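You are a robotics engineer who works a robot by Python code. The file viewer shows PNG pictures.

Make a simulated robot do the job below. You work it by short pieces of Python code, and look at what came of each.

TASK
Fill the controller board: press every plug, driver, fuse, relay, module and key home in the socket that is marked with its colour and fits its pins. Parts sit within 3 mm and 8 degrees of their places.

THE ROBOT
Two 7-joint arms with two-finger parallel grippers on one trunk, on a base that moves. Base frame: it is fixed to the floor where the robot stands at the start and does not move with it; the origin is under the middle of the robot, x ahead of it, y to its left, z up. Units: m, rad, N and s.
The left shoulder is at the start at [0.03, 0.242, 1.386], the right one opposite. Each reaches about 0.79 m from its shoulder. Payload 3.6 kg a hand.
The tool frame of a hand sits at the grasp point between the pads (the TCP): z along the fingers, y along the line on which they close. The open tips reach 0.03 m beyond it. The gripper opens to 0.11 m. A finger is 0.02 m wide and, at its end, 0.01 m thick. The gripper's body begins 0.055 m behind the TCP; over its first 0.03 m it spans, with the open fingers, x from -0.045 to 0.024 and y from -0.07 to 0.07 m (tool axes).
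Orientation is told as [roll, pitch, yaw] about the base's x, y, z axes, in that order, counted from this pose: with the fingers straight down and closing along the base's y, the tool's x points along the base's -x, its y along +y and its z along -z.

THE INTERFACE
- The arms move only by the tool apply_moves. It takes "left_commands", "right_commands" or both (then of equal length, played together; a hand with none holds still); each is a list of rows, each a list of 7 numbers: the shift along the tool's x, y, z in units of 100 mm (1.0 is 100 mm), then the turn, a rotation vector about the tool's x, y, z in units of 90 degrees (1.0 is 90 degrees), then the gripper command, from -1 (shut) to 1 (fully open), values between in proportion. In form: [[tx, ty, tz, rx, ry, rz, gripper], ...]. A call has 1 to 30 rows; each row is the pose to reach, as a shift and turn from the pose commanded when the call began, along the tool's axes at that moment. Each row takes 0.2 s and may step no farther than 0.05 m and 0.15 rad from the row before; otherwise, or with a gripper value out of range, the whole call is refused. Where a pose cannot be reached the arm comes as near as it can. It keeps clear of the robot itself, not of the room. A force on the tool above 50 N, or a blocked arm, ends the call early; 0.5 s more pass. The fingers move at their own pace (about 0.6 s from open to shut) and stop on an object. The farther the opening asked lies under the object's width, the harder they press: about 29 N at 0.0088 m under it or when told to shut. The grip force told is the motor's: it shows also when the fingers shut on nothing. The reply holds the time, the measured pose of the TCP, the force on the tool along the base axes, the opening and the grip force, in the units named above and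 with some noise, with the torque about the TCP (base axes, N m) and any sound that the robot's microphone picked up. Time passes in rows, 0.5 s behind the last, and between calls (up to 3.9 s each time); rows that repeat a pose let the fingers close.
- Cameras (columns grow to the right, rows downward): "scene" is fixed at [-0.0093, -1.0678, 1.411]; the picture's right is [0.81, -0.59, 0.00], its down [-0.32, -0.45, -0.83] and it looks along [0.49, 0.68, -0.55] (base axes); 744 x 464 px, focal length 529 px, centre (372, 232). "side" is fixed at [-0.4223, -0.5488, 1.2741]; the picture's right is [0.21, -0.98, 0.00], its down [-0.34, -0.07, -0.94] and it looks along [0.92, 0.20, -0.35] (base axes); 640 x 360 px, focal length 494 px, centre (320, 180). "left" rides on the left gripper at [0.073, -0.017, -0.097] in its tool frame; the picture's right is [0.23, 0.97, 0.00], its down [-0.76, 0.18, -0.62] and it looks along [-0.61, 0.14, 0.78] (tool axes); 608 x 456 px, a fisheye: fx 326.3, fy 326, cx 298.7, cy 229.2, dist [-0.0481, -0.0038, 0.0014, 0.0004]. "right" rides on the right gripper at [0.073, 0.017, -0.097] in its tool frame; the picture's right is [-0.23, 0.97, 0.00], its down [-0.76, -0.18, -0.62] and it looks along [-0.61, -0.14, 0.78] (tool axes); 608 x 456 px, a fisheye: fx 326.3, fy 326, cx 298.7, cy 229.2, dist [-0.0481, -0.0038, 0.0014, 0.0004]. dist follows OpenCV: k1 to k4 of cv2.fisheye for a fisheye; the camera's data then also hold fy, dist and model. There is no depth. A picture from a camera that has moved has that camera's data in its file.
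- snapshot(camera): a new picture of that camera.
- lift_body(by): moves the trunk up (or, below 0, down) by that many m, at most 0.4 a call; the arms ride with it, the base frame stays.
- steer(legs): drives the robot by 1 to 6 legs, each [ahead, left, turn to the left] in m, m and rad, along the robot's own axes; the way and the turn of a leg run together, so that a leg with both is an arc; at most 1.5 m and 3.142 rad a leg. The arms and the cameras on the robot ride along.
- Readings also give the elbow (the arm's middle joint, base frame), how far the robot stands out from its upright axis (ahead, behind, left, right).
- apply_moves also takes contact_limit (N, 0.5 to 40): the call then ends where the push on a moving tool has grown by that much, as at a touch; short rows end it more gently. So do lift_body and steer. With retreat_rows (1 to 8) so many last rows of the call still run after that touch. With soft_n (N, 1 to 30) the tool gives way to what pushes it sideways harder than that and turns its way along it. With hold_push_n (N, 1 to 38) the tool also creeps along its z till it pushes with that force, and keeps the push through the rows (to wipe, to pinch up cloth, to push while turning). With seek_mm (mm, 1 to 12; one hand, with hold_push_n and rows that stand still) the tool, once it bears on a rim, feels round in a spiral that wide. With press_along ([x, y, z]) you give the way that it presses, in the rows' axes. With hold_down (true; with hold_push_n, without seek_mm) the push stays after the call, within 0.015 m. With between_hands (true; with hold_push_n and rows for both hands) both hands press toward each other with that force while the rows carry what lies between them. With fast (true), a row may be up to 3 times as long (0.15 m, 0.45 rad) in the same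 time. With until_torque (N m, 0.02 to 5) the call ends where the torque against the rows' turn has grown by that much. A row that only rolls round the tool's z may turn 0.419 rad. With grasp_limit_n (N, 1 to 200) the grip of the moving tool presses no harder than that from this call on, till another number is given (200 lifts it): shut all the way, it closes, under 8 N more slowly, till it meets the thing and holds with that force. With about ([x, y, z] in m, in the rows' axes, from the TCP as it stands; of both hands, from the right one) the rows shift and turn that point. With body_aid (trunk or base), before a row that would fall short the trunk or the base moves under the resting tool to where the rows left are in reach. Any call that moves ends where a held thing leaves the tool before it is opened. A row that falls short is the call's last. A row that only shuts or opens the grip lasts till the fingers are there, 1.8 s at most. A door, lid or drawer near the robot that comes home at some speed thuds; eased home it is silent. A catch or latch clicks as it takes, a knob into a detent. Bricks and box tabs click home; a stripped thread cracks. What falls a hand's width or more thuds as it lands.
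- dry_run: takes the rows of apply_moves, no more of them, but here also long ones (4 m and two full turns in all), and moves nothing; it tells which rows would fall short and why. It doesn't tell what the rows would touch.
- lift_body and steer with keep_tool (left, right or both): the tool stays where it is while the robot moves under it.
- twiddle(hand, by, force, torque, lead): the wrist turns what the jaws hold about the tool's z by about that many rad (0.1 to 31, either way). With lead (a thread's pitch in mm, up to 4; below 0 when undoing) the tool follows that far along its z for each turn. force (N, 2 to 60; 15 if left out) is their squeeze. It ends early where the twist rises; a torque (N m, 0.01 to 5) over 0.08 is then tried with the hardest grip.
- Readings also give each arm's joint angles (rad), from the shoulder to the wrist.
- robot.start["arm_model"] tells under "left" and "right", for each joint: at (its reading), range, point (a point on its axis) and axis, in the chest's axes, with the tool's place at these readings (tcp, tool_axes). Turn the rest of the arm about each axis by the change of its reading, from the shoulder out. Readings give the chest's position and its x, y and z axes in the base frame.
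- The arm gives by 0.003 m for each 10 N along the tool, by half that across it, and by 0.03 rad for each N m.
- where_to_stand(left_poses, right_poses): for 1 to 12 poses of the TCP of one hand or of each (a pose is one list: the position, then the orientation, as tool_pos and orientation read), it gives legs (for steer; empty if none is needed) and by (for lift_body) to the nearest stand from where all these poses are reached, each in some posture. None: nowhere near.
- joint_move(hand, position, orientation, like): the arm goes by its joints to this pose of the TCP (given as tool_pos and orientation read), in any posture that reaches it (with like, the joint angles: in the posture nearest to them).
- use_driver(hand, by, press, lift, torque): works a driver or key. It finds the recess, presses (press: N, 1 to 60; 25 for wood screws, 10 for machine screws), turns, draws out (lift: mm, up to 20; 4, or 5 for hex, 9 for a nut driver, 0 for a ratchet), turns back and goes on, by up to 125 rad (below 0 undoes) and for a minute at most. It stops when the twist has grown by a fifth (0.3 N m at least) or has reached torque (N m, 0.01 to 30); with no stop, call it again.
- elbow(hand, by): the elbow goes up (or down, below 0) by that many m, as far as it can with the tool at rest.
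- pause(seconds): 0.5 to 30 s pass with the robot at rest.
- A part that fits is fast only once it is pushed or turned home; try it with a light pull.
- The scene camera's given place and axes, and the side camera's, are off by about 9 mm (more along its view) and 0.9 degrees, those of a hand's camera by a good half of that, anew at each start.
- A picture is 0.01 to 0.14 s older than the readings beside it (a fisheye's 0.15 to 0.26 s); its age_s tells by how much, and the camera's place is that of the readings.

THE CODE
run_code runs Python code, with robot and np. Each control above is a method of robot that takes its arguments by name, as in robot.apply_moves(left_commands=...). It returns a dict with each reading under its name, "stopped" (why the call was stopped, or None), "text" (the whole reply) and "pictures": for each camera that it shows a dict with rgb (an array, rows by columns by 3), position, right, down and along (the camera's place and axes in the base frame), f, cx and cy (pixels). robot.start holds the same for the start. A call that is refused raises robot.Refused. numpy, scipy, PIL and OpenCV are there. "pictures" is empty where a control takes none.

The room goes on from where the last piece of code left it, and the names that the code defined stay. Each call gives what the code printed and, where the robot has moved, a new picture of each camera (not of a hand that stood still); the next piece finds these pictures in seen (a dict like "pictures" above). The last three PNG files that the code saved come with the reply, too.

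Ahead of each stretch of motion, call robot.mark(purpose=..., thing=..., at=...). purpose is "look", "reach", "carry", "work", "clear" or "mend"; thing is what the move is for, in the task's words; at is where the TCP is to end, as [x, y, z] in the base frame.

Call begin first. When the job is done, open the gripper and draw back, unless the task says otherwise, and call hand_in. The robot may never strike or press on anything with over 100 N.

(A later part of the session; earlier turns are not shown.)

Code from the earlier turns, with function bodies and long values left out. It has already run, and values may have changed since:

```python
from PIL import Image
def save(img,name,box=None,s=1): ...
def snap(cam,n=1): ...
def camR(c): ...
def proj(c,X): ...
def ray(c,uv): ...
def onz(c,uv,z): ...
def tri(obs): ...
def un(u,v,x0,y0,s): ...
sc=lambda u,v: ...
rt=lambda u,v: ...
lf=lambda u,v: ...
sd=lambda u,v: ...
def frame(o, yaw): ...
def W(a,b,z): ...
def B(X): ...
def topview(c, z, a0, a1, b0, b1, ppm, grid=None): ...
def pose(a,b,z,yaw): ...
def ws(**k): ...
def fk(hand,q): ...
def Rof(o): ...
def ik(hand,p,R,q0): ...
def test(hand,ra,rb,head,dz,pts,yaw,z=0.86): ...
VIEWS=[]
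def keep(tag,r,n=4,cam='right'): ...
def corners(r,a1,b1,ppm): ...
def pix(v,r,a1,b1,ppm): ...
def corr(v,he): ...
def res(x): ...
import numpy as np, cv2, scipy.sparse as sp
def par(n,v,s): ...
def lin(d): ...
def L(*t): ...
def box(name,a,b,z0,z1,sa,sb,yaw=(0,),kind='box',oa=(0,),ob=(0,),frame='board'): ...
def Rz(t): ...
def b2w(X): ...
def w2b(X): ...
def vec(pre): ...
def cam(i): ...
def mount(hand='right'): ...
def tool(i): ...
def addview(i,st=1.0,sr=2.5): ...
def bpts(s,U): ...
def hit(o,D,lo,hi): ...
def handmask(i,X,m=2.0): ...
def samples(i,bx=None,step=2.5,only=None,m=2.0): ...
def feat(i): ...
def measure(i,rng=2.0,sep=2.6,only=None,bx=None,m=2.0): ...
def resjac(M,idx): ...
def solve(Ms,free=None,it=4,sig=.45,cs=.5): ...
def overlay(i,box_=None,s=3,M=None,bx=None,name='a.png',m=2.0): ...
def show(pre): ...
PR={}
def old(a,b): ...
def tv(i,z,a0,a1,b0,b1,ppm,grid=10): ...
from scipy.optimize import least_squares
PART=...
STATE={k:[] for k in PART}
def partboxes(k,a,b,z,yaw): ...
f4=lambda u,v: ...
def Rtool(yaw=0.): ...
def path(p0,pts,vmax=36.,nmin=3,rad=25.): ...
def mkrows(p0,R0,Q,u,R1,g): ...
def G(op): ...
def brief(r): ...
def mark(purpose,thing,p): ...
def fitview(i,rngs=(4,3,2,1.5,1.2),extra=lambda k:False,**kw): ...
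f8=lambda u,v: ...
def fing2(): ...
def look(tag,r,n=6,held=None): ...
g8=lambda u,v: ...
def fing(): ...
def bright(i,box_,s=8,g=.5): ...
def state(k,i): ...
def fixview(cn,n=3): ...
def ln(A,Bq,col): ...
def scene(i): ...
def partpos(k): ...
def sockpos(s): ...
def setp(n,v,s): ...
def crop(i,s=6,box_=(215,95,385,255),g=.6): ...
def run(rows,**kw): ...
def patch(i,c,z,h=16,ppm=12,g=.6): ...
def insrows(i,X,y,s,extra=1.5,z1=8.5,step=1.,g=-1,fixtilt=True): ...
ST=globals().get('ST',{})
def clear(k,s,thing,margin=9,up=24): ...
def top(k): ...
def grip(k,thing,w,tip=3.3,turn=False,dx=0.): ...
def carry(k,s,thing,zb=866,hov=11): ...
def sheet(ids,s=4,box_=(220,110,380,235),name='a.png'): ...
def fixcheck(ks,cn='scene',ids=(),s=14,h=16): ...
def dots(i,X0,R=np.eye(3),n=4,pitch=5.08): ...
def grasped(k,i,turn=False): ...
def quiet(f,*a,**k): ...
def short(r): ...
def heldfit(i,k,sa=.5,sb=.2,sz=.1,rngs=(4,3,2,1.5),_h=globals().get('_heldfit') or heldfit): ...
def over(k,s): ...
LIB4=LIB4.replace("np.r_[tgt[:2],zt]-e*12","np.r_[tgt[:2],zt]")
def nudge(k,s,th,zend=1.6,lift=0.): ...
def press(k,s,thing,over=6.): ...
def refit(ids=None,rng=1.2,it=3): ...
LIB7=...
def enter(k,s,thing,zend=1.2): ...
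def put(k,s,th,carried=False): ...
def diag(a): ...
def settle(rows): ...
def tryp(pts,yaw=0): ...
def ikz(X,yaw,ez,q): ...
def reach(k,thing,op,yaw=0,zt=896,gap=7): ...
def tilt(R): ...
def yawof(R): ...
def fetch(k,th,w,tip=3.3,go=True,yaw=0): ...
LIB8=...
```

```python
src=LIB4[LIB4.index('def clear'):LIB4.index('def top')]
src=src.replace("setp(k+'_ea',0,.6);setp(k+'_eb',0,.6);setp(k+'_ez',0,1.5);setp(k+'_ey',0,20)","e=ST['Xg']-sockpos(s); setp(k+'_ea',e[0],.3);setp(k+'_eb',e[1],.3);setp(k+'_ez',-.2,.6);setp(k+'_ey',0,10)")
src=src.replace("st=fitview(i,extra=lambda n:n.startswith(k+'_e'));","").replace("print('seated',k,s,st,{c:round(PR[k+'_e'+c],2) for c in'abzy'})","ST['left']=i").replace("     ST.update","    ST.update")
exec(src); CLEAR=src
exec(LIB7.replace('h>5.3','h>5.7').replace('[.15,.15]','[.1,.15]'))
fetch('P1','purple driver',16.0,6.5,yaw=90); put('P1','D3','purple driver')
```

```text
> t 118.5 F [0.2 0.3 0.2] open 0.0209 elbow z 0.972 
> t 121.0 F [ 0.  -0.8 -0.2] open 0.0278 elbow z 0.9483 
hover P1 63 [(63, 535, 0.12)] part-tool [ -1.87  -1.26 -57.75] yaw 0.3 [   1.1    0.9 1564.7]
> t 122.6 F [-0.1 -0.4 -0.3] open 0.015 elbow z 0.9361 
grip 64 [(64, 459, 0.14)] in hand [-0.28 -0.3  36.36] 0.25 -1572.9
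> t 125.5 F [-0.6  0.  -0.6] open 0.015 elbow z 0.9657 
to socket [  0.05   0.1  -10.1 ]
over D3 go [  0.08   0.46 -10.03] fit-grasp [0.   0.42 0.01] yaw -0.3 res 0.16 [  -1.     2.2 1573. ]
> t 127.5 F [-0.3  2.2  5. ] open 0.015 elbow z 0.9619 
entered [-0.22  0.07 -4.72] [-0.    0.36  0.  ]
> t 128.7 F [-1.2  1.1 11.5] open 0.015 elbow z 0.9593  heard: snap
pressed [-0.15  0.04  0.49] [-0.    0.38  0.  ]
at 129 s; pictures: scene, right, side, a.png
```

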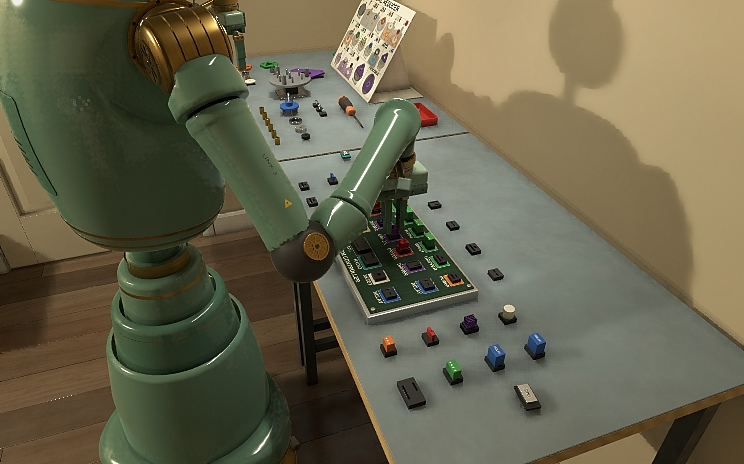

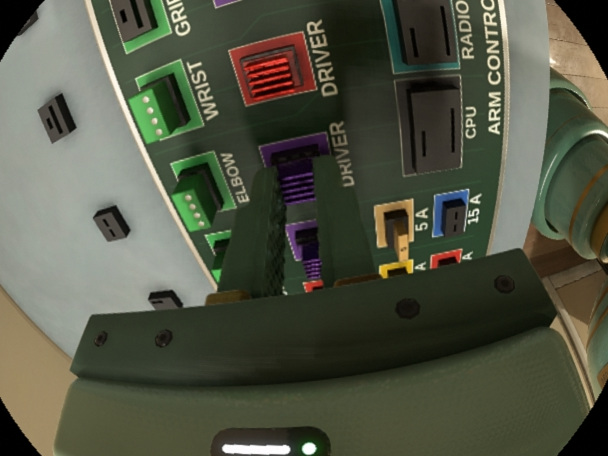

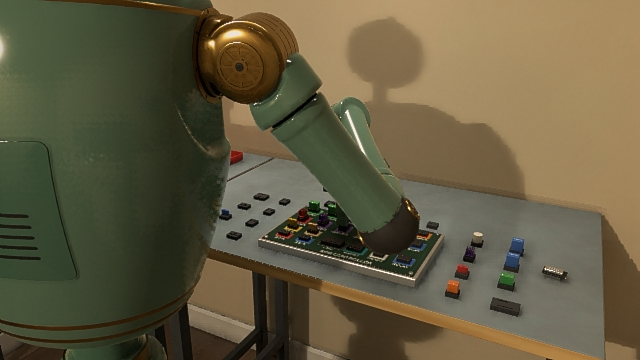

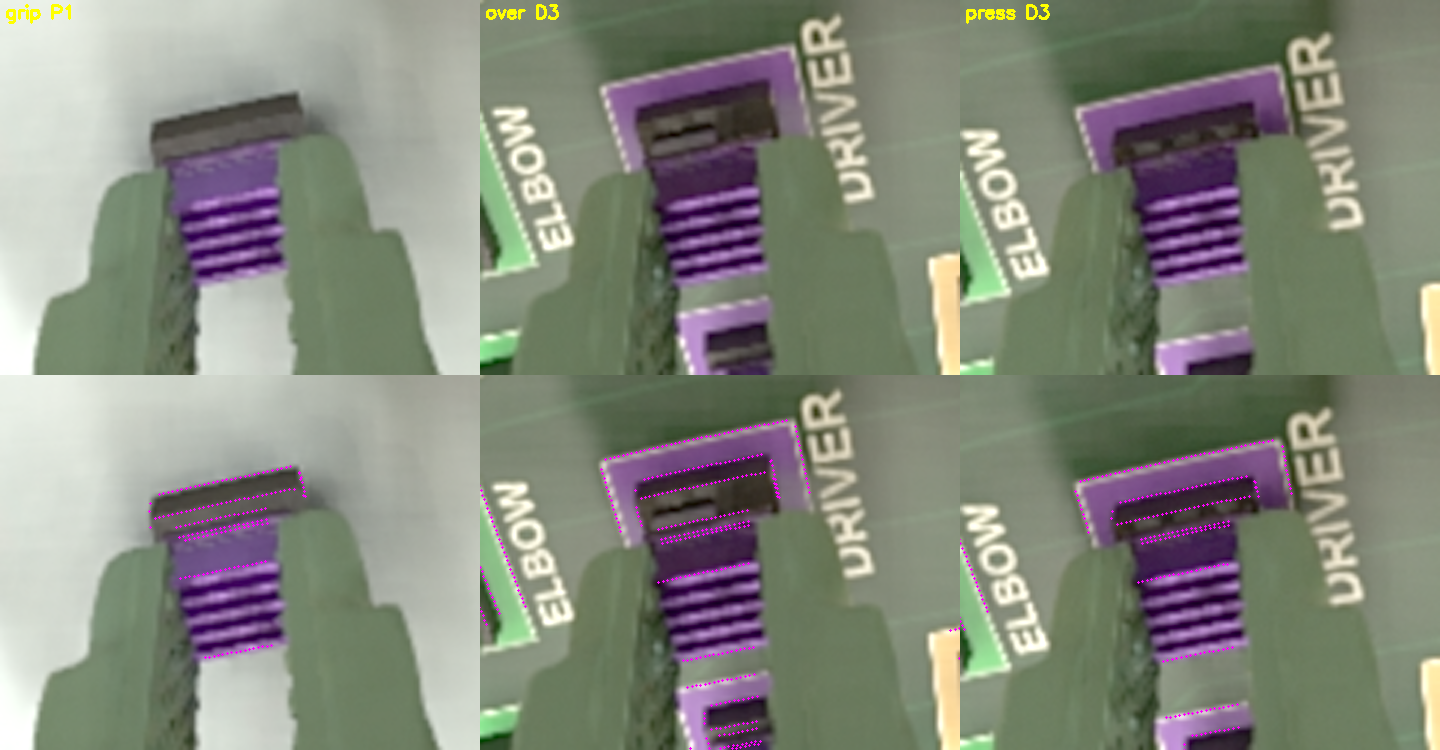

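```python
fetch('FB','blue 15 A fuse',PR['fu_pa'],3.4,yaw=90); put('FB','F15','blue 15 A fuse')
```

```text
> t 130.7 F [ 0.3  0.6 -0.6] open 0.024 elbow z 0.9677 
> t 134.3 F [0.7 0.7 0.2] open 0.0168 elbow z 0.9513 
hover FB 69 [(69, 477, 0.1)] part-tool [  1.6   -0.27 -53.64] yaw -2.8 [   0.3   -0.1 1570.8]
> t 136.0 F [ 0.1 -0.3  0. ] open 0.0043 elbow z 0.942 
grip 70 [(70, 499, 0.09)] in hand [-0.48 -0.3  32.7 ] 0.21 -1570.1
> t 138.9 F [-0.8  0.1 -0.3] open 0.0043 elbow z 0.961 
to socket [  0.8    0.49 -12.81]
over F15 go [  0.79   0.53 -12.7 ] fit-grasp [0.   0.09 0.  ] yaw -1.1 res 0.12 [   0.1   -0.5 1571.6]
> t 141.1 F [-0.2 -1.  -0.5] open 0.0043 elbow z 0.9604 stopped in row 8 (right hand): the force on the tool changed by as much as 
entered [-0.01  0.44 -3.27] [0.   0.17 0.  ]
> t 142.6 F [-3.5 -1.7 15.6] open 0.0043 elbow z 0.9573  heard: snap
pressed [-0.    0.36  0.15] [0.   0.05 0.  ]
at 143 s; pictures: scene, right, side, a.png
```

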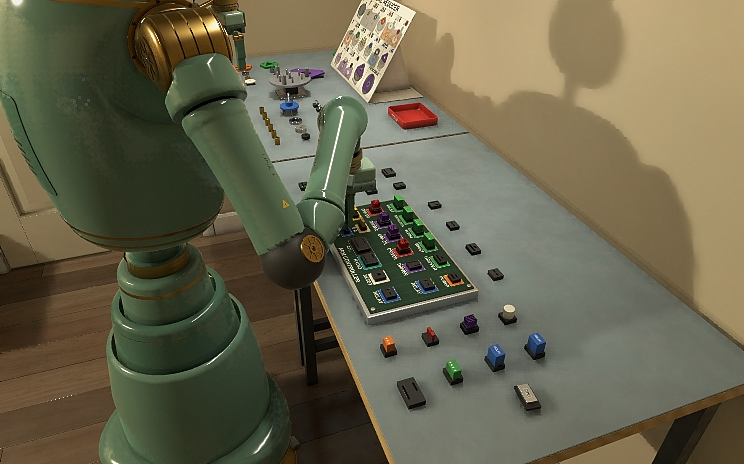

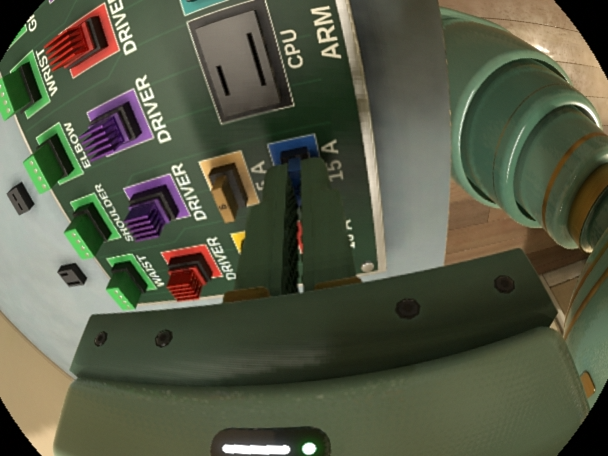

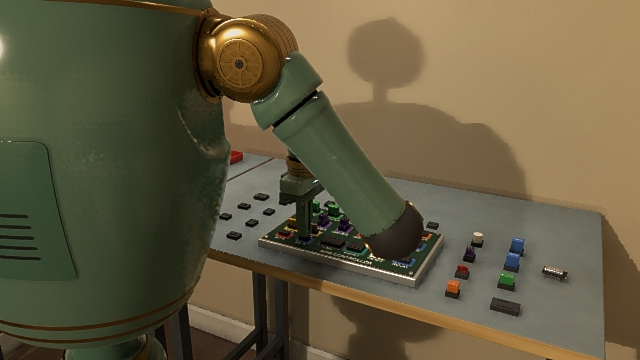

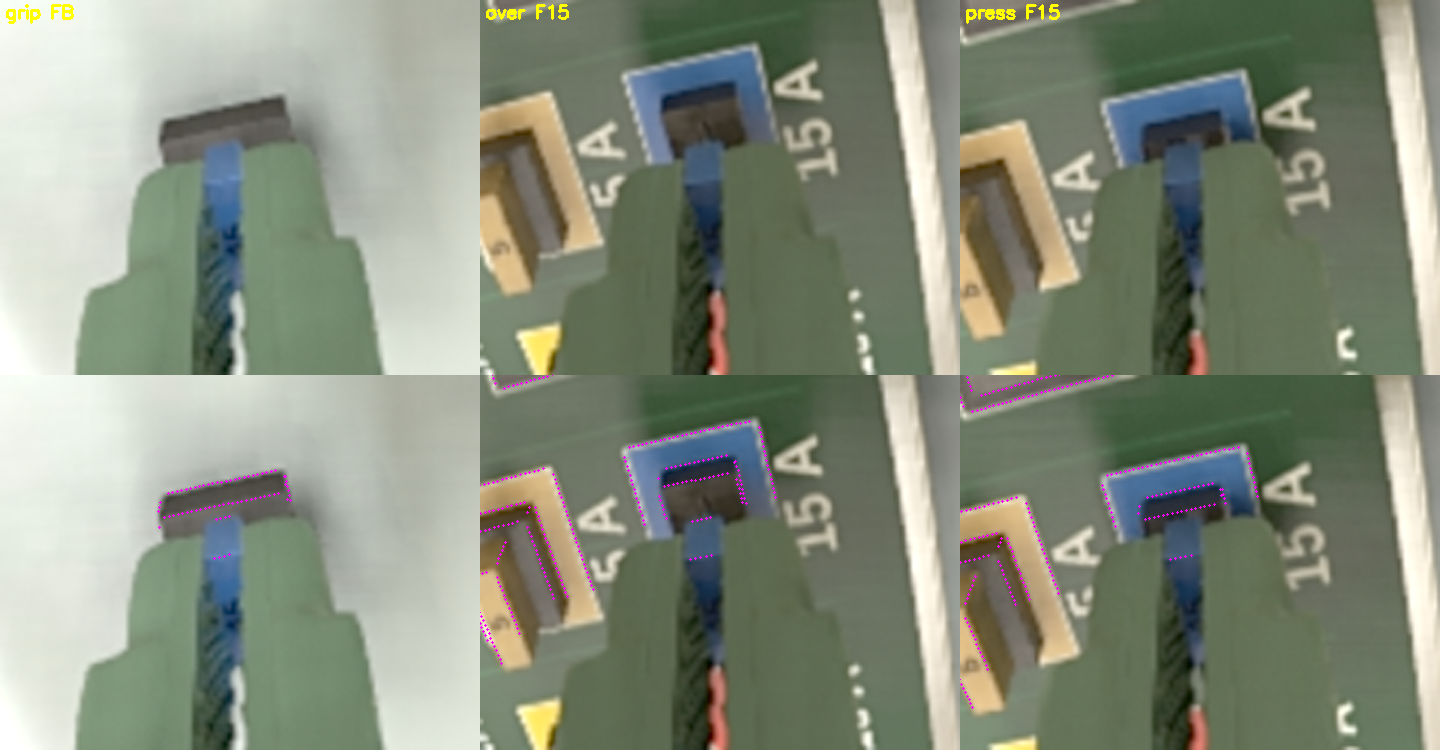

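```python
def around(i,X,h=22,s=9,g=.6,ov=False):
    uv=proj(cam(i),np.array(X,float)).astype(int); H,Wd=VIEWS[i]['rgb'].shape[:2]
    x0=int(np.clip(uv[0]-h,0,Wd-2*h)); y0=int(np.clip(uv[1]-h,0,H-2*h)); b_=(x0,y0,x0+2*h,y0+2*h)
    im=crop(i,s,b_,g)[:,2*h*s:].copy() if ov else bright(i,b_,s,g); cv2.putText(im,'%d %s %d,%d'%(i,VIEWS[i]['tag'],x0,y0),(3,14),0,.5,(255,255,0),1); return im
def seeing(X):
    out=[]
    for i,v in enumerate(VIEWS):
        c=cam(i); uv=proj(c,np.array(X,float)); H,Wd=v['rgb'].shape[:2]
        if 8<uv[0]<Wd-8 and 8<uv[1]<H-8 and np.hypot(uv[0]-c['cx'],uv[1]-c['cy'])<335 and not handmask(i,np.array([X],float))[0]: out.append((round(float(np.linalg.norm(X-c['position']))/c['f'],2),i))
    return sorted(out)
XR=np.array([46,421,810.]); XC=np.array([57,-381,812.])
print(seeing(XR),seeing(XC))
a=[i for _,i in seeing(XR)][:3]+[6,7]; b=[i for _,i in seeing(XC)][:3]+[6,7]
Image.fromarray(np.vstack([np.hstack([around(i,XR) for i in a]),np.hstack([around(i,XC) for i in b])])).save('a.png')
```

```text
[(0.69, 40), (0.73, 39), (1.99, 1), (2.59, 6), (2.59, 7), (2.59, 14)] [(1.22, 2), (1.32, 44), (1.51, 6), (1.51, 14), (1.6, 1), (1.85, 0), (2.06, 7)]
at 143 s; pictures: a.png
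```

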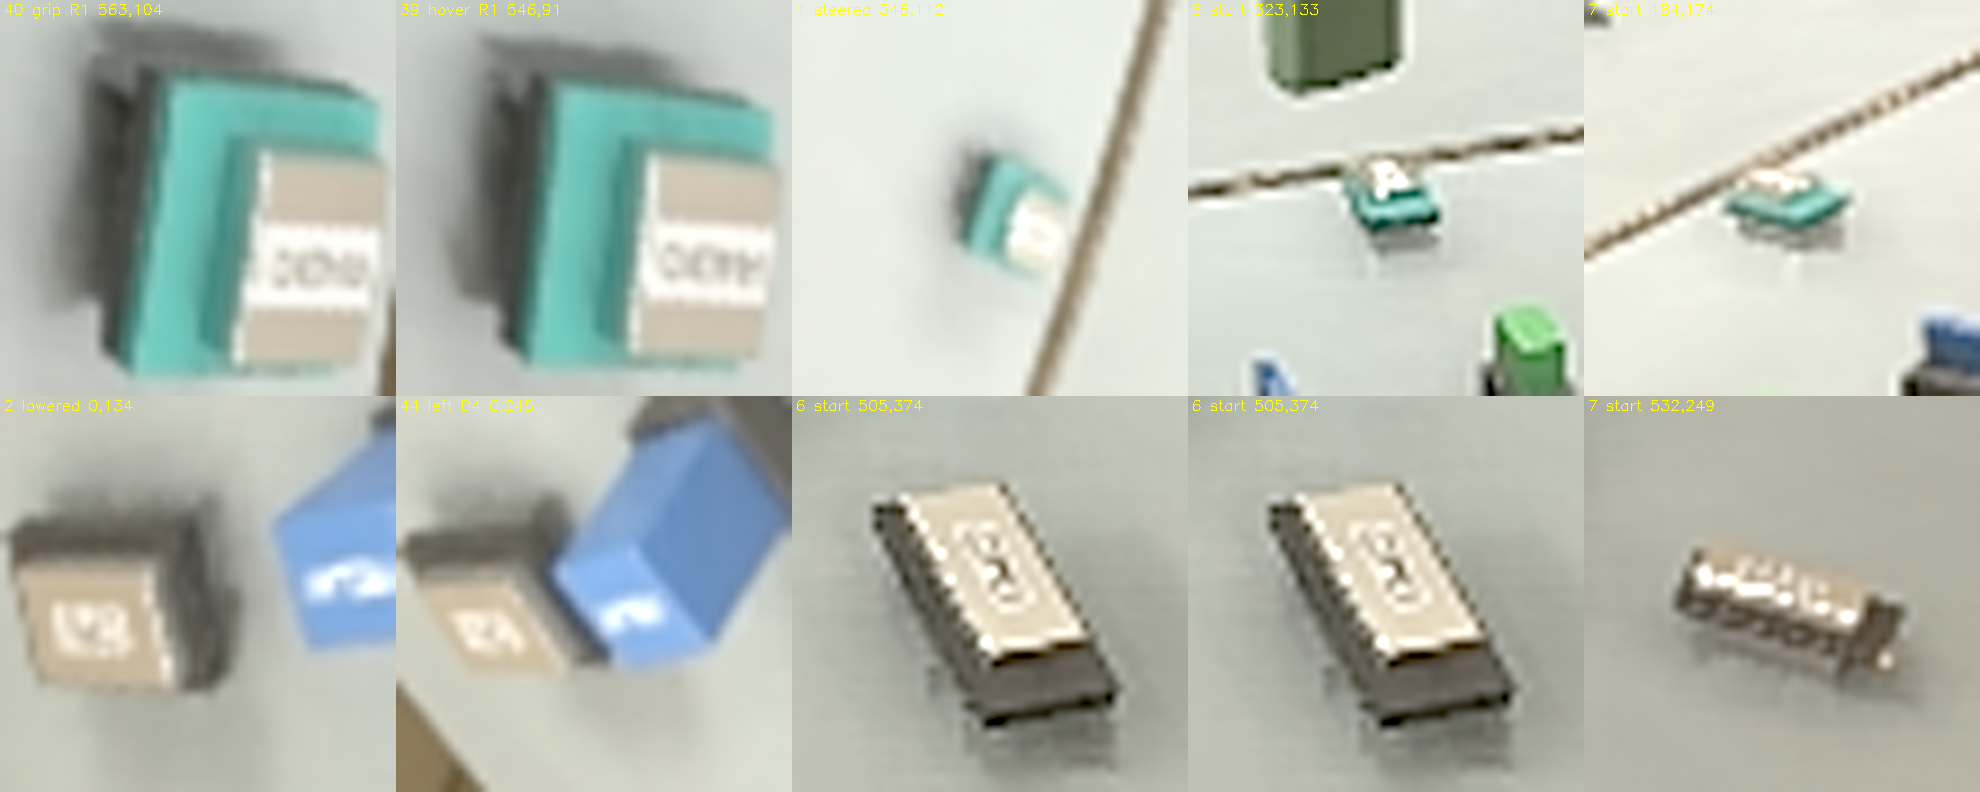

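```python
def partboxes(k,a,b,z,yaw):
    t=PART[k][0]; bx=[box('p_'+k,a,b,z,z+[t+'_ph'],[t+'_pa'],[t+'_pb'],yaw,kind='cyl' if t=='ke' else 'box')]
    if t in('dr','cp','ra'): bx.append(box('u_'+k,a,b,z+[t+'_ph'],z+[t+'_ph',t+'_uh'],[t+'_ua'],[t+'_ub'],yaw))
    return bx
def top(k):
    t=PART[k][0]; return partpos(k)[0][2]+PR[t+'_ph']+PR.get(t+'_uh',0)
v39=lambda u,v:un(u-396,v,546,91,9); v3=lambda u,v:un(u,v,150,30,5); v6=lambda u,v:un(u-792,v-396,505,374,9); v2=lambda u,v:un(u,v-396,0,134,9)
OB={'RA':[(39,'p',-1,-1,v39(556,85)),(39,'p',1,-1,v39(528,362)),(39,'p',-1,1,v39(772,112)),(39,'u',-1,-1,v39(645,152)),(39,'u',1,-1,v39(630,352)),(39,'u',-1,1,v39(780,163)),(39,'u',1,1,v39(757,357)),
 (3,'p',-1,-1,v3(842,1085)),(3,'p',-1,1,v3(945,1130)),(3,'p',1,-1,v3(790,1145)),(3,'u',-1,-1,v3(862,1120)),(3,'u',-1,1,v3(925,1150)),(3,'u',1,1,v3(893,1196)),(3,'u',1,-1,v3(828,1163))],
 'CP':[(6,'p',-1,1,v6(875,508)),(6,'p',-1,-1,v6(985,712)),(6,'p',1,-1,v6(1118,690)),(6,'u',-1,1,v6(900,492)),(6,'u',1,1,v6(1000,484)),(6,'u',1,-1,v6(1087,638)),(6,'u',-1,-1,v6(988,655)),
 (2,'u',-1,-1,v2(15,560)),(2,'u',-1,1,v2(155,558)),(2,'u',1,1,v2(175,690)),(2,'u',1,-1,v2(45,685))]}
for k,X0 in(('RA',XR),('CP',XC)):
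    t=PART[k][0]
    def rs(x):
        o=[]
        for i,w,sa,sb,uv in OB[k]:
            d=x[4:6] if w=='p' else x[6:8]; X=Rz(x[2]/1e3)@[sa*d[0]/2,sb*d[1]/2,x[3]+(x[8] if w=='u' else 0)]+[x[0],x[1],PR['zt']]; o.append(proj(cam(i),X)-uv)
        return np.r_[np.concatenate(o)/.5,(x[3]-11)/2]
    s_=least_squares(rs,[X0[0],X0[1],0,11,22,30,15,20,5]); x=s_.x; print(k,np.round(x,1),round(np.std(s_.fun)*.5,2))
    setp(k+'_la',x[0],2);setp(k+'_lb',x[1],2);setp(k+'_ly',x[2],60);setp(t+'_lz',x[3]-4,1);setp(t+'_ph',4,.5);setp(t+'_pa',x[4],1);setp(t+'_pb',x[5],1);setp(t+'_ua',x[6],1);setp(t+'_ub',x[7],1);setp(t+'_uh',x[8],1)
for _ in range(2): refit([0,1,2,3,6,7,39,40])
for p_ in('RA_l','CP_l','ra_','cp_'): show(p_)
Image.fromarray(np.vstack([np.hstack([around(i,XR,ov=True) for i in(39,40,3,6)]),np.hstack([around(i,XC,ov=True) for i in(2,1,6,7)])])).save('a.png')
```

```text
RA [ 46.4 425.2 -24.8  10.4  21.1  28.4  15.6  17.4   6. ] 0.63
CP [  57.3 -378.2 -127.3    9.1   20.8   40.    17.2   30.4    5.9] 0.45
{'RA_la': (46.31, 0.45), 'RA_lb': (425.16, 0.81), 'RA_ly': (-42.43, 12.02)}
{'CP_la': (56.61, 0.48), 'CP_lb': (-378.44, 0.94), 'CP_ly': (-124.5, 22.24)}
{'ra_ma': (35.49, 0.06), 'ra_mb': (41.51, 0.08), 'ra_sa': (25.04, 0.05), 'ra_sb': (30.99, 0.06), 'ra_sh': (8.0, 0.05), 'ra_ha': (25.9, 0.04), 'ra_hb': (31.93, 0.05), 'ra_pa': (21.19, 0.5), 'ra_pb': (28.41, 0.48), 'ra_ph': (4.26, 0.2), 'ra_lz': (6.73, 0.6), 'ra_ua': (15.17, 0.24), 'ra_ub': (17.78, 0.31), 'ra_uh': (5.7, 0.22)}
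{'cp_ma': (33.8, 0.05), 'cp_mb': (51.33, 0.07), 'cp_sa': (24.85, 0.04), 'cp_sb': (42.66, 0.06), 'cp_sh': (7.64, 0.04), 'cp_ha': (26.36, 0.37), 'cp_hb': (44.2, 0.25), 'cp_pa': (20.79, 0.94), 'cp_pb': (40.0, 1.0), 'cp_ph': (3.96, 0.47), 'cp_lz': (5.0, 0.73), 'cp_ua': (16.64, 0.39), 'cp_ub': (30.41, 0.98), 'cp_uh': (5.92, 0.69)}
at 143 s; pictures: a.png
```

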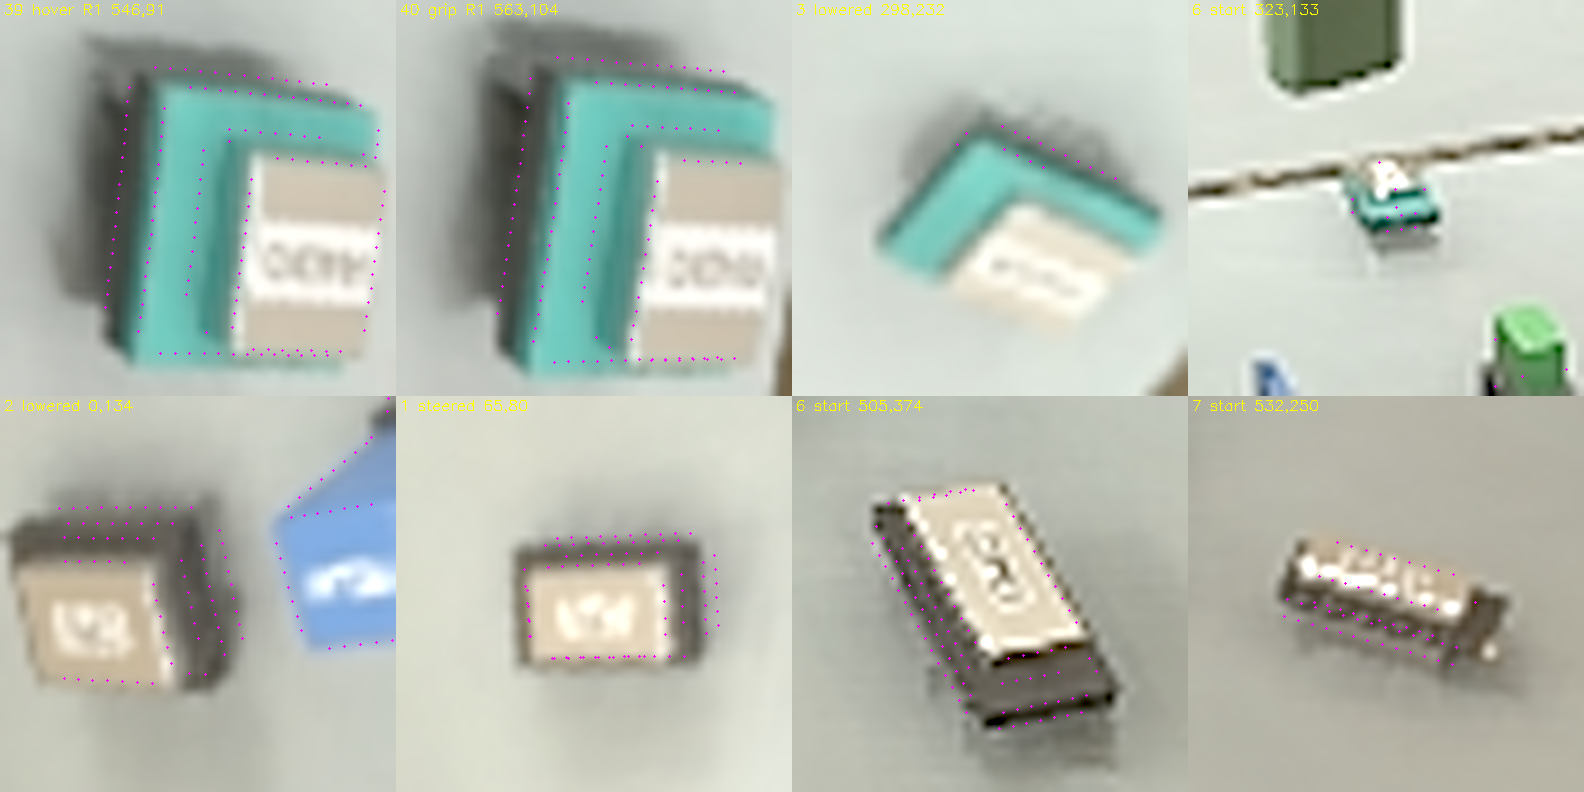

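```python
fetch('RA','radio module',PR['ra_ua']+2,go=False,yaw=90); i=ST['i']
refit([i,39,40]); show('RA_l'); show('ra_'); diag(i)
Image.fromarray(crop(i,9,(245,100,355,210))).save('a.png')
```

```text
> t 144.6 F [-0.4  0.2  0.3] open 0.0134 elbow z 0.9759 
> t 147.9 F [ 1.1 -0.3  0. ] open 0.0291 elbow z 1.0096 
hover RA 75 [(75, 105, 0.08)] part-tool [  1.46   0.3  -53.53] yaw -47.9 [  -0.5   -1.6 1532.1]
{'RA_la': (46.53, 0.38), 'RA_lb': (424.72, 0.63), 'RA_ly': (-53.07, 4.72)}
{'ra_ma': (35.48, 0.06), 'ra_mb': (41.51, 0.08), 'ra_sa': (25.04, 0.05), 'ra_sb': (30.98, 0.06), 'ra_sh': (8.0, 0.05), 'ra_ha': (25.9, 0.04), 'ra_hb': (31.93, 0.05), 'ra_pa': (22.52, 0.18), 'ra_pb': (28.62, 0.18), 'ra_ph': (4.27, 0.14), 'ra_lz': (7.21, 0.38), 'ra_ua': (15.17, 0.16), 'ra_ub': (18.91, 0.16), 'ra_uh': (5.77, 0.13)}
75 hover RA  [ 45.1 424.4 862.5] -cam [ 0.1  0.5 -0.7] -tcp [-1.5  3.3  1.2] [  -0.3   -1.5 1533. ] 0.187 0.1
at 148 s; pictures: scene, right, side, a.png
```

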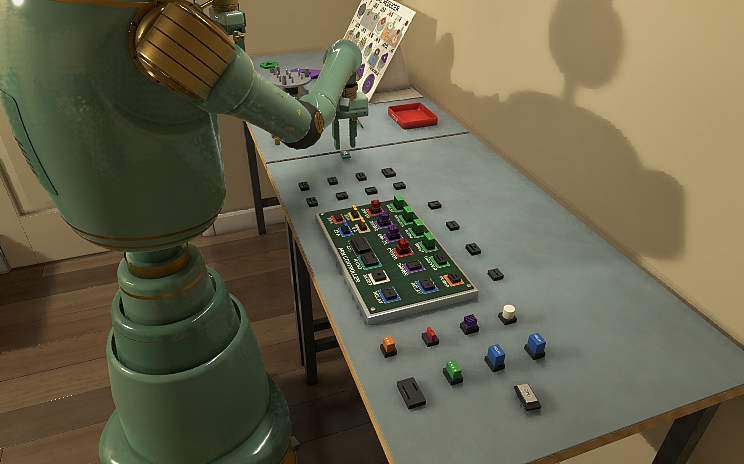

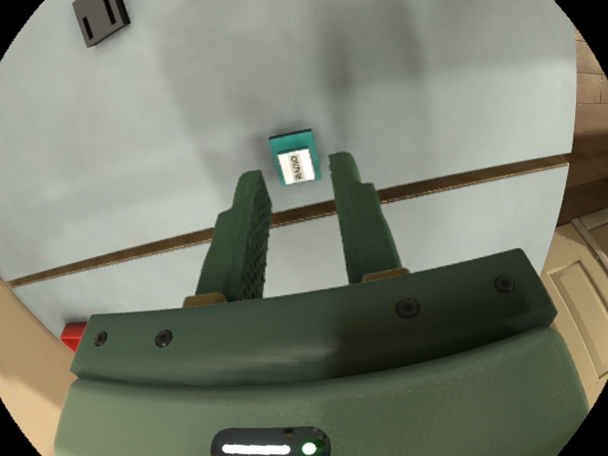

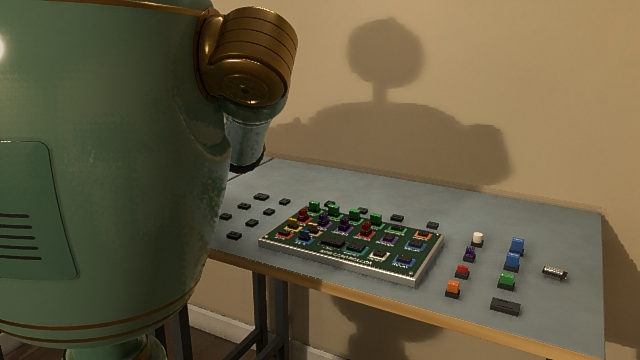

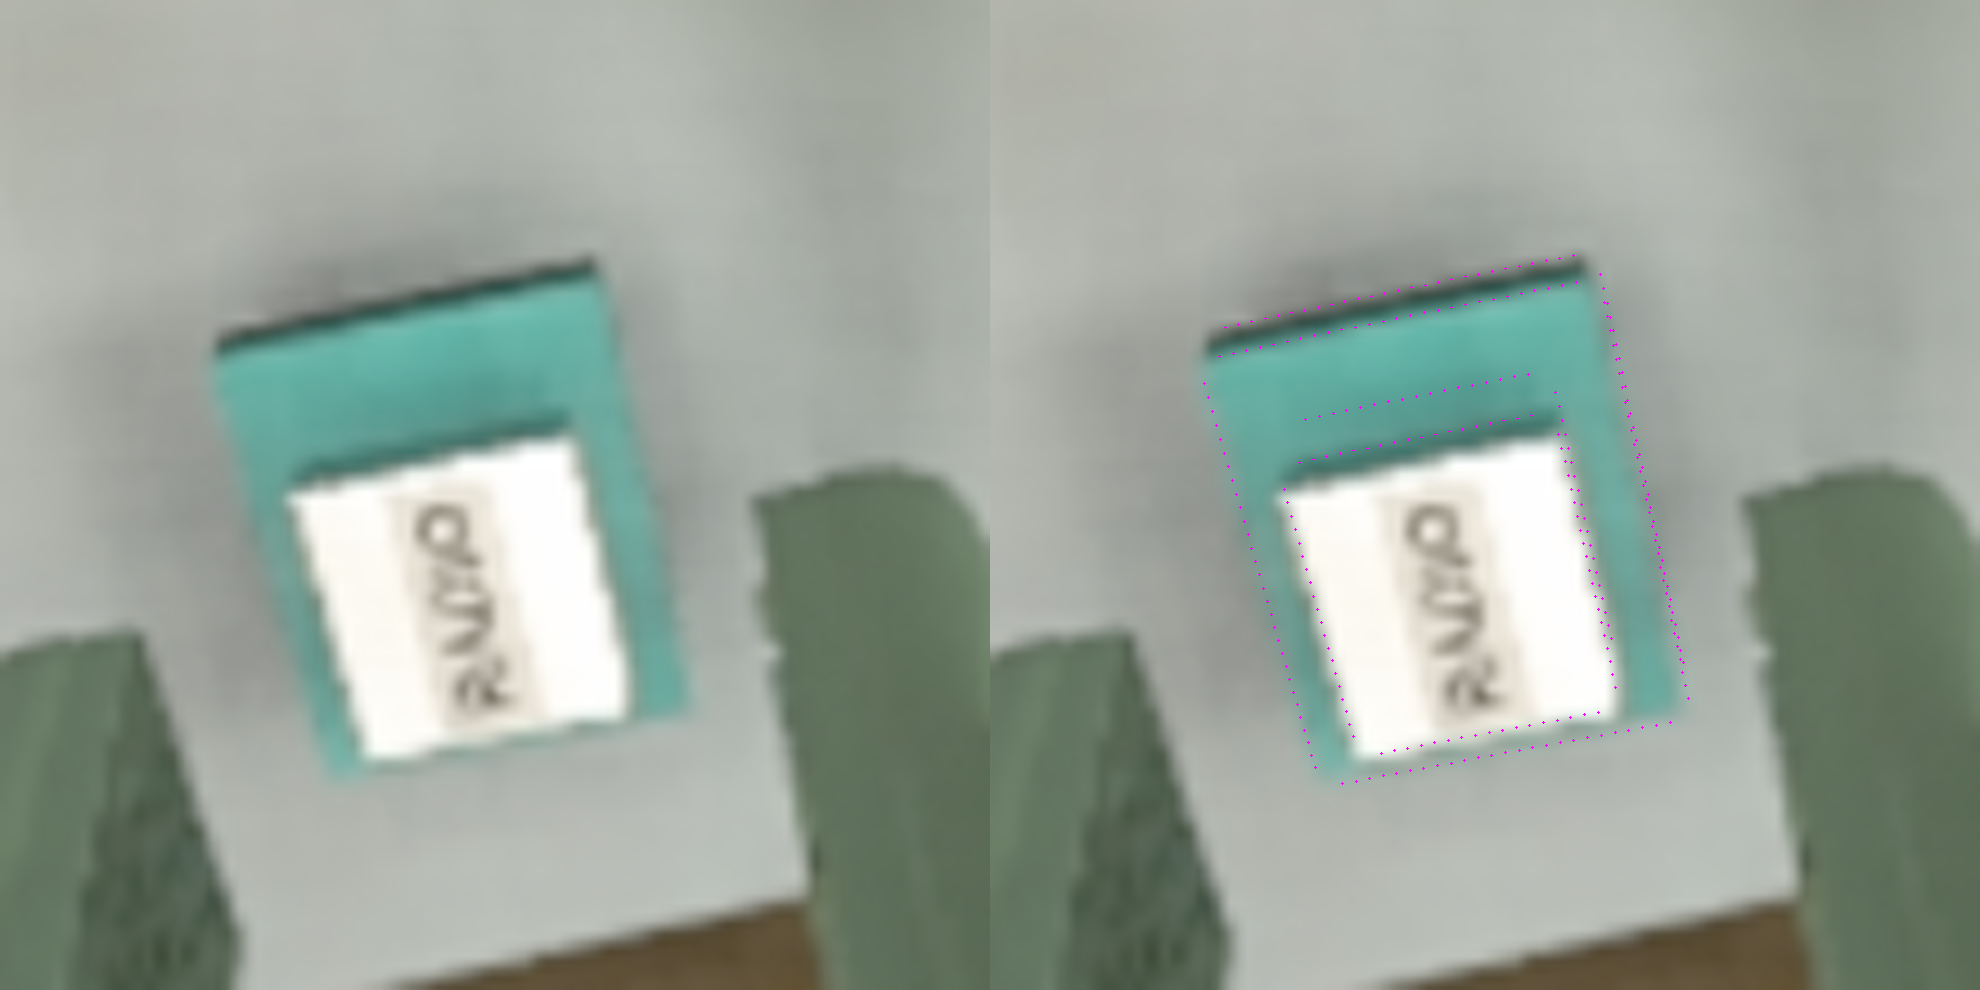

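```python
v75=lambda u,v:un(u,v,245,100,9)
O=OB['RA']+[(75,'p',1,-1,v75(212,360)),(75,'p',-1,-1,v75(602,276)),(75,'p',-1,1,v75(690,710)),(75,'p',1,1,v75(330,783)),(75,'u',1,-1,v75(287,495)),(75,'u',-1,-1,v75(574,437)),(75,'u',-1,1,v75(632,718)),(75,'u',1,1,v75(366,763)),(75,'b',1,-1,v75(222,332)),(75,'b',-1,-1,v75(594,257))]
def rs(x,fo=1):
    o=[]
    for i,w,sa,sb,uv in O:
        d=x[6:8] if w=='u' else x[4:6]; X=Rz(x[2]/1e3)@[sa*d[0]/2+(w=='u')*x[10],sb*d[1]/2+(w=='u')*x[11],x[3]+{'u':x[8],'p':0,'b':-x[9]}[w]]+[x[0],x[1],PR['zt']]
        o.append((proj(cam(i),X)-uv-(x[12:14] if i==3 else 0))/(.3 if i==75 else .5))
    return np.r_[np.concatenate(o),x[10:12]/fo,x[12:14]/1.5]
for fo in(3,.01):
    s_=least_squares(rs,[46,425,-50,11,22,28,15,18,6,4,0,0,0,0],args=(fo,)); print(np.round(s_.x,2),round(np.std(s_.fun),2))
Image.fromarray(np.hstack([around(39,XR,26,14),around(3,XR,26,14)])).save('a.png')
```

```text
[ 46.72 424.68 -53.63  10.96  21.76  28.18  15.82  17.96   4.33   3.87
   0.14   2.14   0.39   0.67] 0.9
[ 46.88 425.8  -51.16   9.25  21.97  28.59  15.68  17.75   7.45   4.47
  -0.     0.     0.31   0.69] 1.5
at 148 s; pictures: a.png
```

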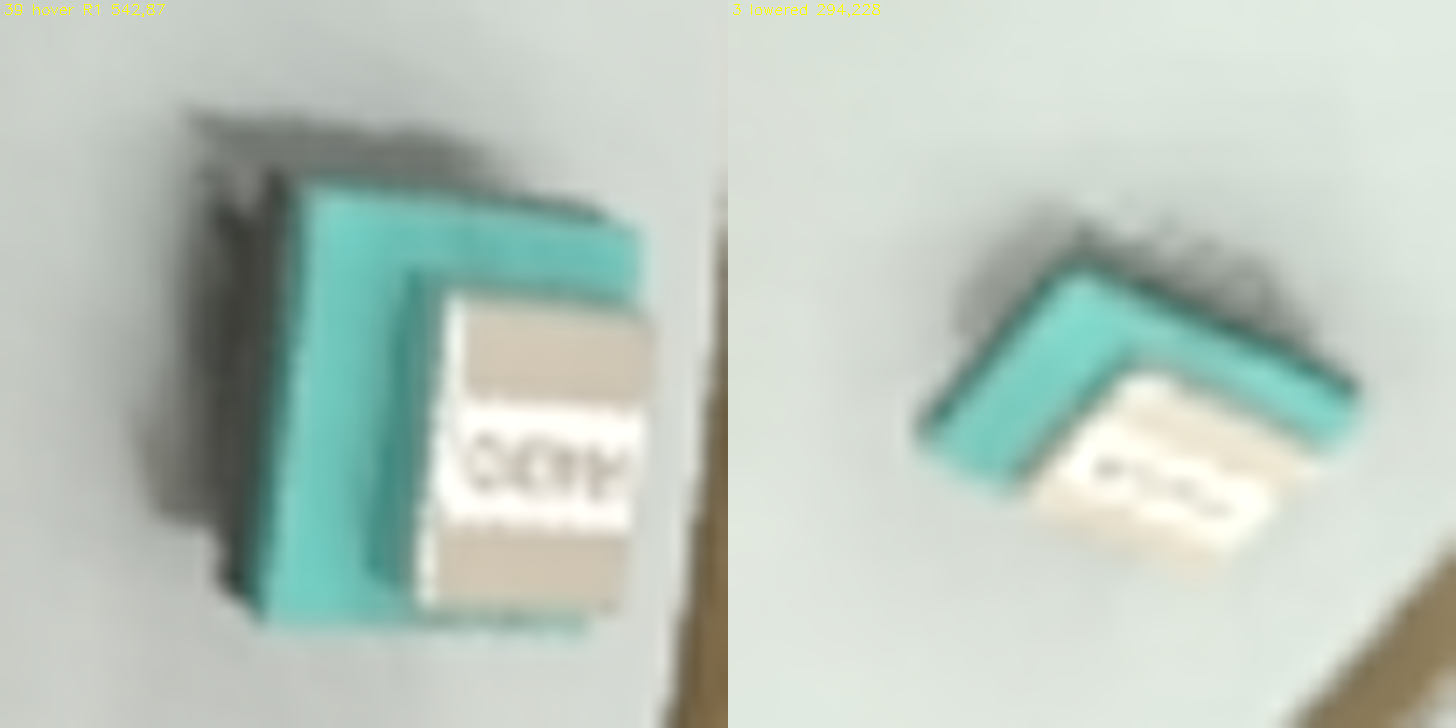

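```python
def partboxes(k,a,b,z,yaw):
    t=PART[k][0]; bx=[box('p_'+k,a,b,z,z+[t+'_ph'],[t+'_pa'],[t+'_pb'],yaw,kind='cyl' if t=='ke' else 'box')]
    if t=='dr': bx.append(box('u_'+k,a,b,z+[t+'_ph'],z+[t+'_ph',t+'_uh'],[t+'_ua'],[t+'_ub'],yaw))
    if t in('cp','ra'): bx.append(box('u_'+k,a,b,z+[t+'_ph'],z+[t+'_ph',t+'_uh'],[t+'_ua'],[t+'_ub'],yaw,ob=[t+'_uo'],kind='top'))
    return bx
for n,v,sg in[('ra_uo',2.5,.5),('cp_uo',2.5,1),('ra_uh',3.6,.4),('ra_ua',15.8,.2),('ra_ub',18,.2),('ra_pa',21.9,.15),('ra_pb',28.2,.15),('ra_ph',4,.1),('ra_lz',7,.15),('cp_uh',3.6,.6),('cp_lz',7,.15),('cp_ph',4,.1),('RA_la',46.7,2),('RA_lb',424.7,2),('RA_ly',-53,30)]: setp(n,v,sg)
refit([0,1,2,3,6,7,39,40,75]); refit([39,40,75]); show('RA_l'); show('ra_u');show('ra_p'); show('ra_l')
def griploose(k,th,tip):
    t=PART[k][0]; p0,R0=tool(ST['i']); X,y=partpos(k); R1=Rtool(90+np.degrees(y/1e3)); tgt=X+[0,0,tip+30]; Q,u=path(p0,[tgt])
    uu=np.clip(u*1.6,0,1); Q[:,:2]=p0[:2]+uu[:,None]*(tgt[:2]-p0[:2]); op=PR[t+'_pa']+11
    rows=mkrows(p0,R0,Q,uu,R1,G(op)); rows.append(rows[-1][:6]+[-1.]); mark('reach',th,tgt); r=run(rows,grasp_limit_n=200)
    i=look('grip '+k,r); pre='w%d_'%i; STATE[k].append((i,'hand'))
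    setp(pre+'a',X[0],.6);setp(pre+'b',X[1],.25);setp(pre+'z',X[2],.05);setp(pre+'y',y,15)
    st=fitview(i,(3,2,1.5,1.2),extra=lambda n:n.startswith(pre),m=.5); ST['i']=i; LOOSE[k]=pre
    print('grip',i,st,end=' '); grasped(k,i,True); return i
LOOSE={}; _pp=partpos
def partpos(k):
    if k in LOOSE: return np.array([PR[LOOSE[k]+c] for c in'abz']),PR[LOOSE[k]+'y']
    return _pp(k)
i=griploose('RA','radio module',.5); diag(i)
Image.fromarray(crop(i,8,(240,110,360,225))).save('a.png')
c=fixview('scene'); save(c['rgb'],'b.png',(320,125,370,170),14)
```

```text
{'RA_la': (47.06, 0.35), 'RA_lb': (424.79, 0.5), 'RA_ly': (-52.69, 4.52)}
{'ra_ua': (15.48, 0.09), 'ra_ub': (18.03, 0.17), 'ra_uh': (3.78, 0.18), 'ra_uo': (2.49, 0.17)}
{'ra_pa': (22.01, 0.11), 'ra_pb': (28.26, 0.12), 'ra_ph': (4.09, 0.08)}
{'ra_lz': (7.04, 0.14)}
> t 149.6 F [ 0.1  1.  -0.3] open 0.0214 elbow z 1.0076 
grip 76 [(76, 148, 0.1)] in hand [-0.69 -0.3  28.93] -0.41 -1564.9
76 grip RA   [ 47.  424.2 837.9] -cam [ 0.5 -0.1 -0.2] -tcp [-1.5  2.   2. ] [   0.9   -0.2 1513.9] 0.186 0.1
at 150 s; pictures: scene, right, side, a.png, b.png
```

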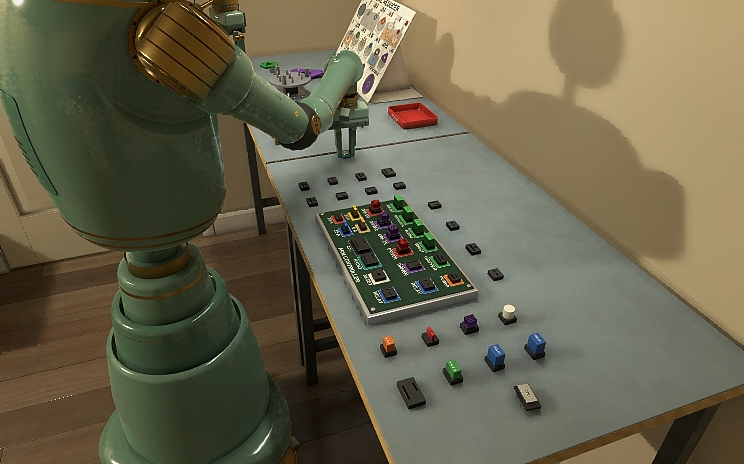

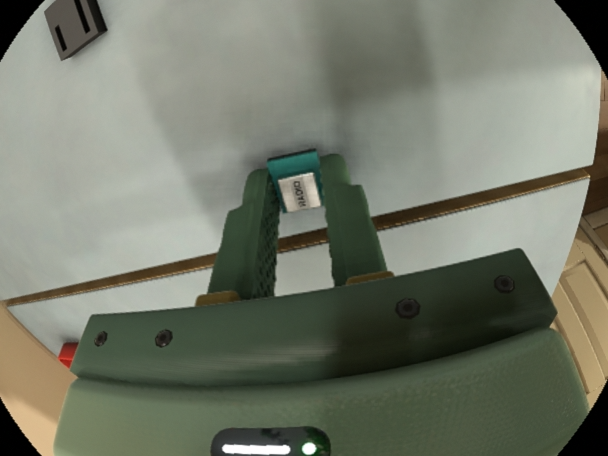

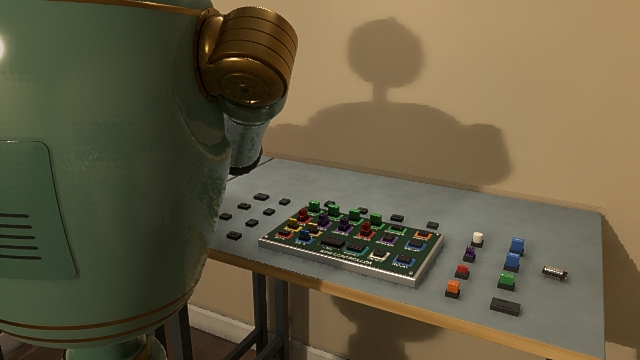

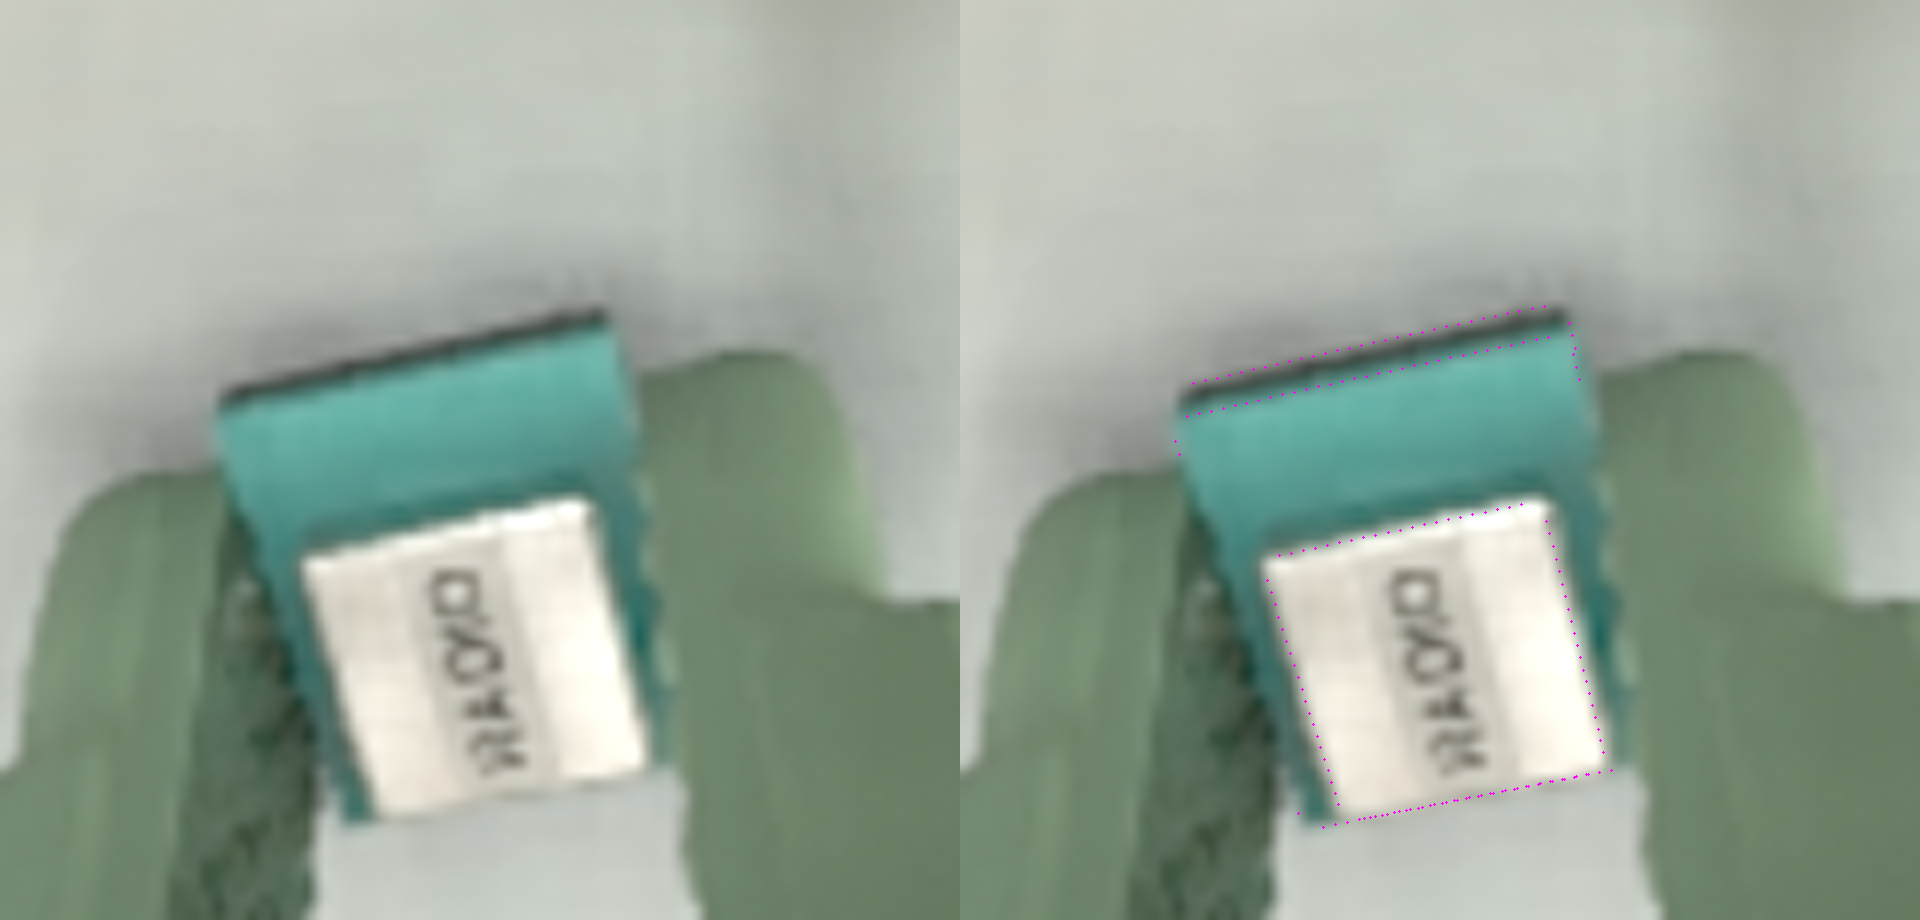

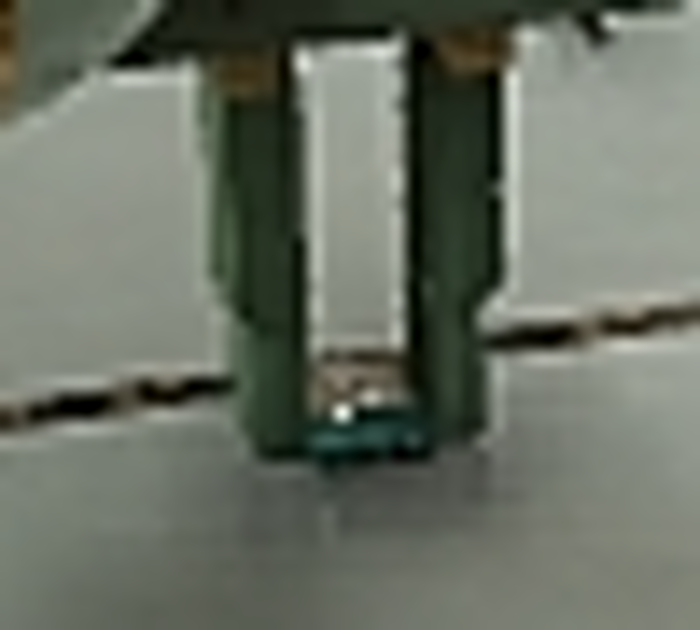

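```python
k,s,th='RA','RADIO','radio module'
print(PR['zt'],PR['zb'])
i=carry(k,s,th,zb=869); over(k,s)
Image.fromarray(crop(i,8,(240,105,360,220))).save('a.png')
```

```text
801.9645628800714 821.9805320158486
> t 153.9 F [-0.2  0.1  0.3] open 0.0214 elbow z 0.9689 
to socket [ -0.91   0.12 -12.01]
over RADIO go [ -0.88   0.24 -11.77] fit-grasp [0.06 0.22 0.03] yaw -13.0 res 0.11 [  -3.1    0.5 1562.4]
at 154 s; pictures: scene, right, side, a.png
```

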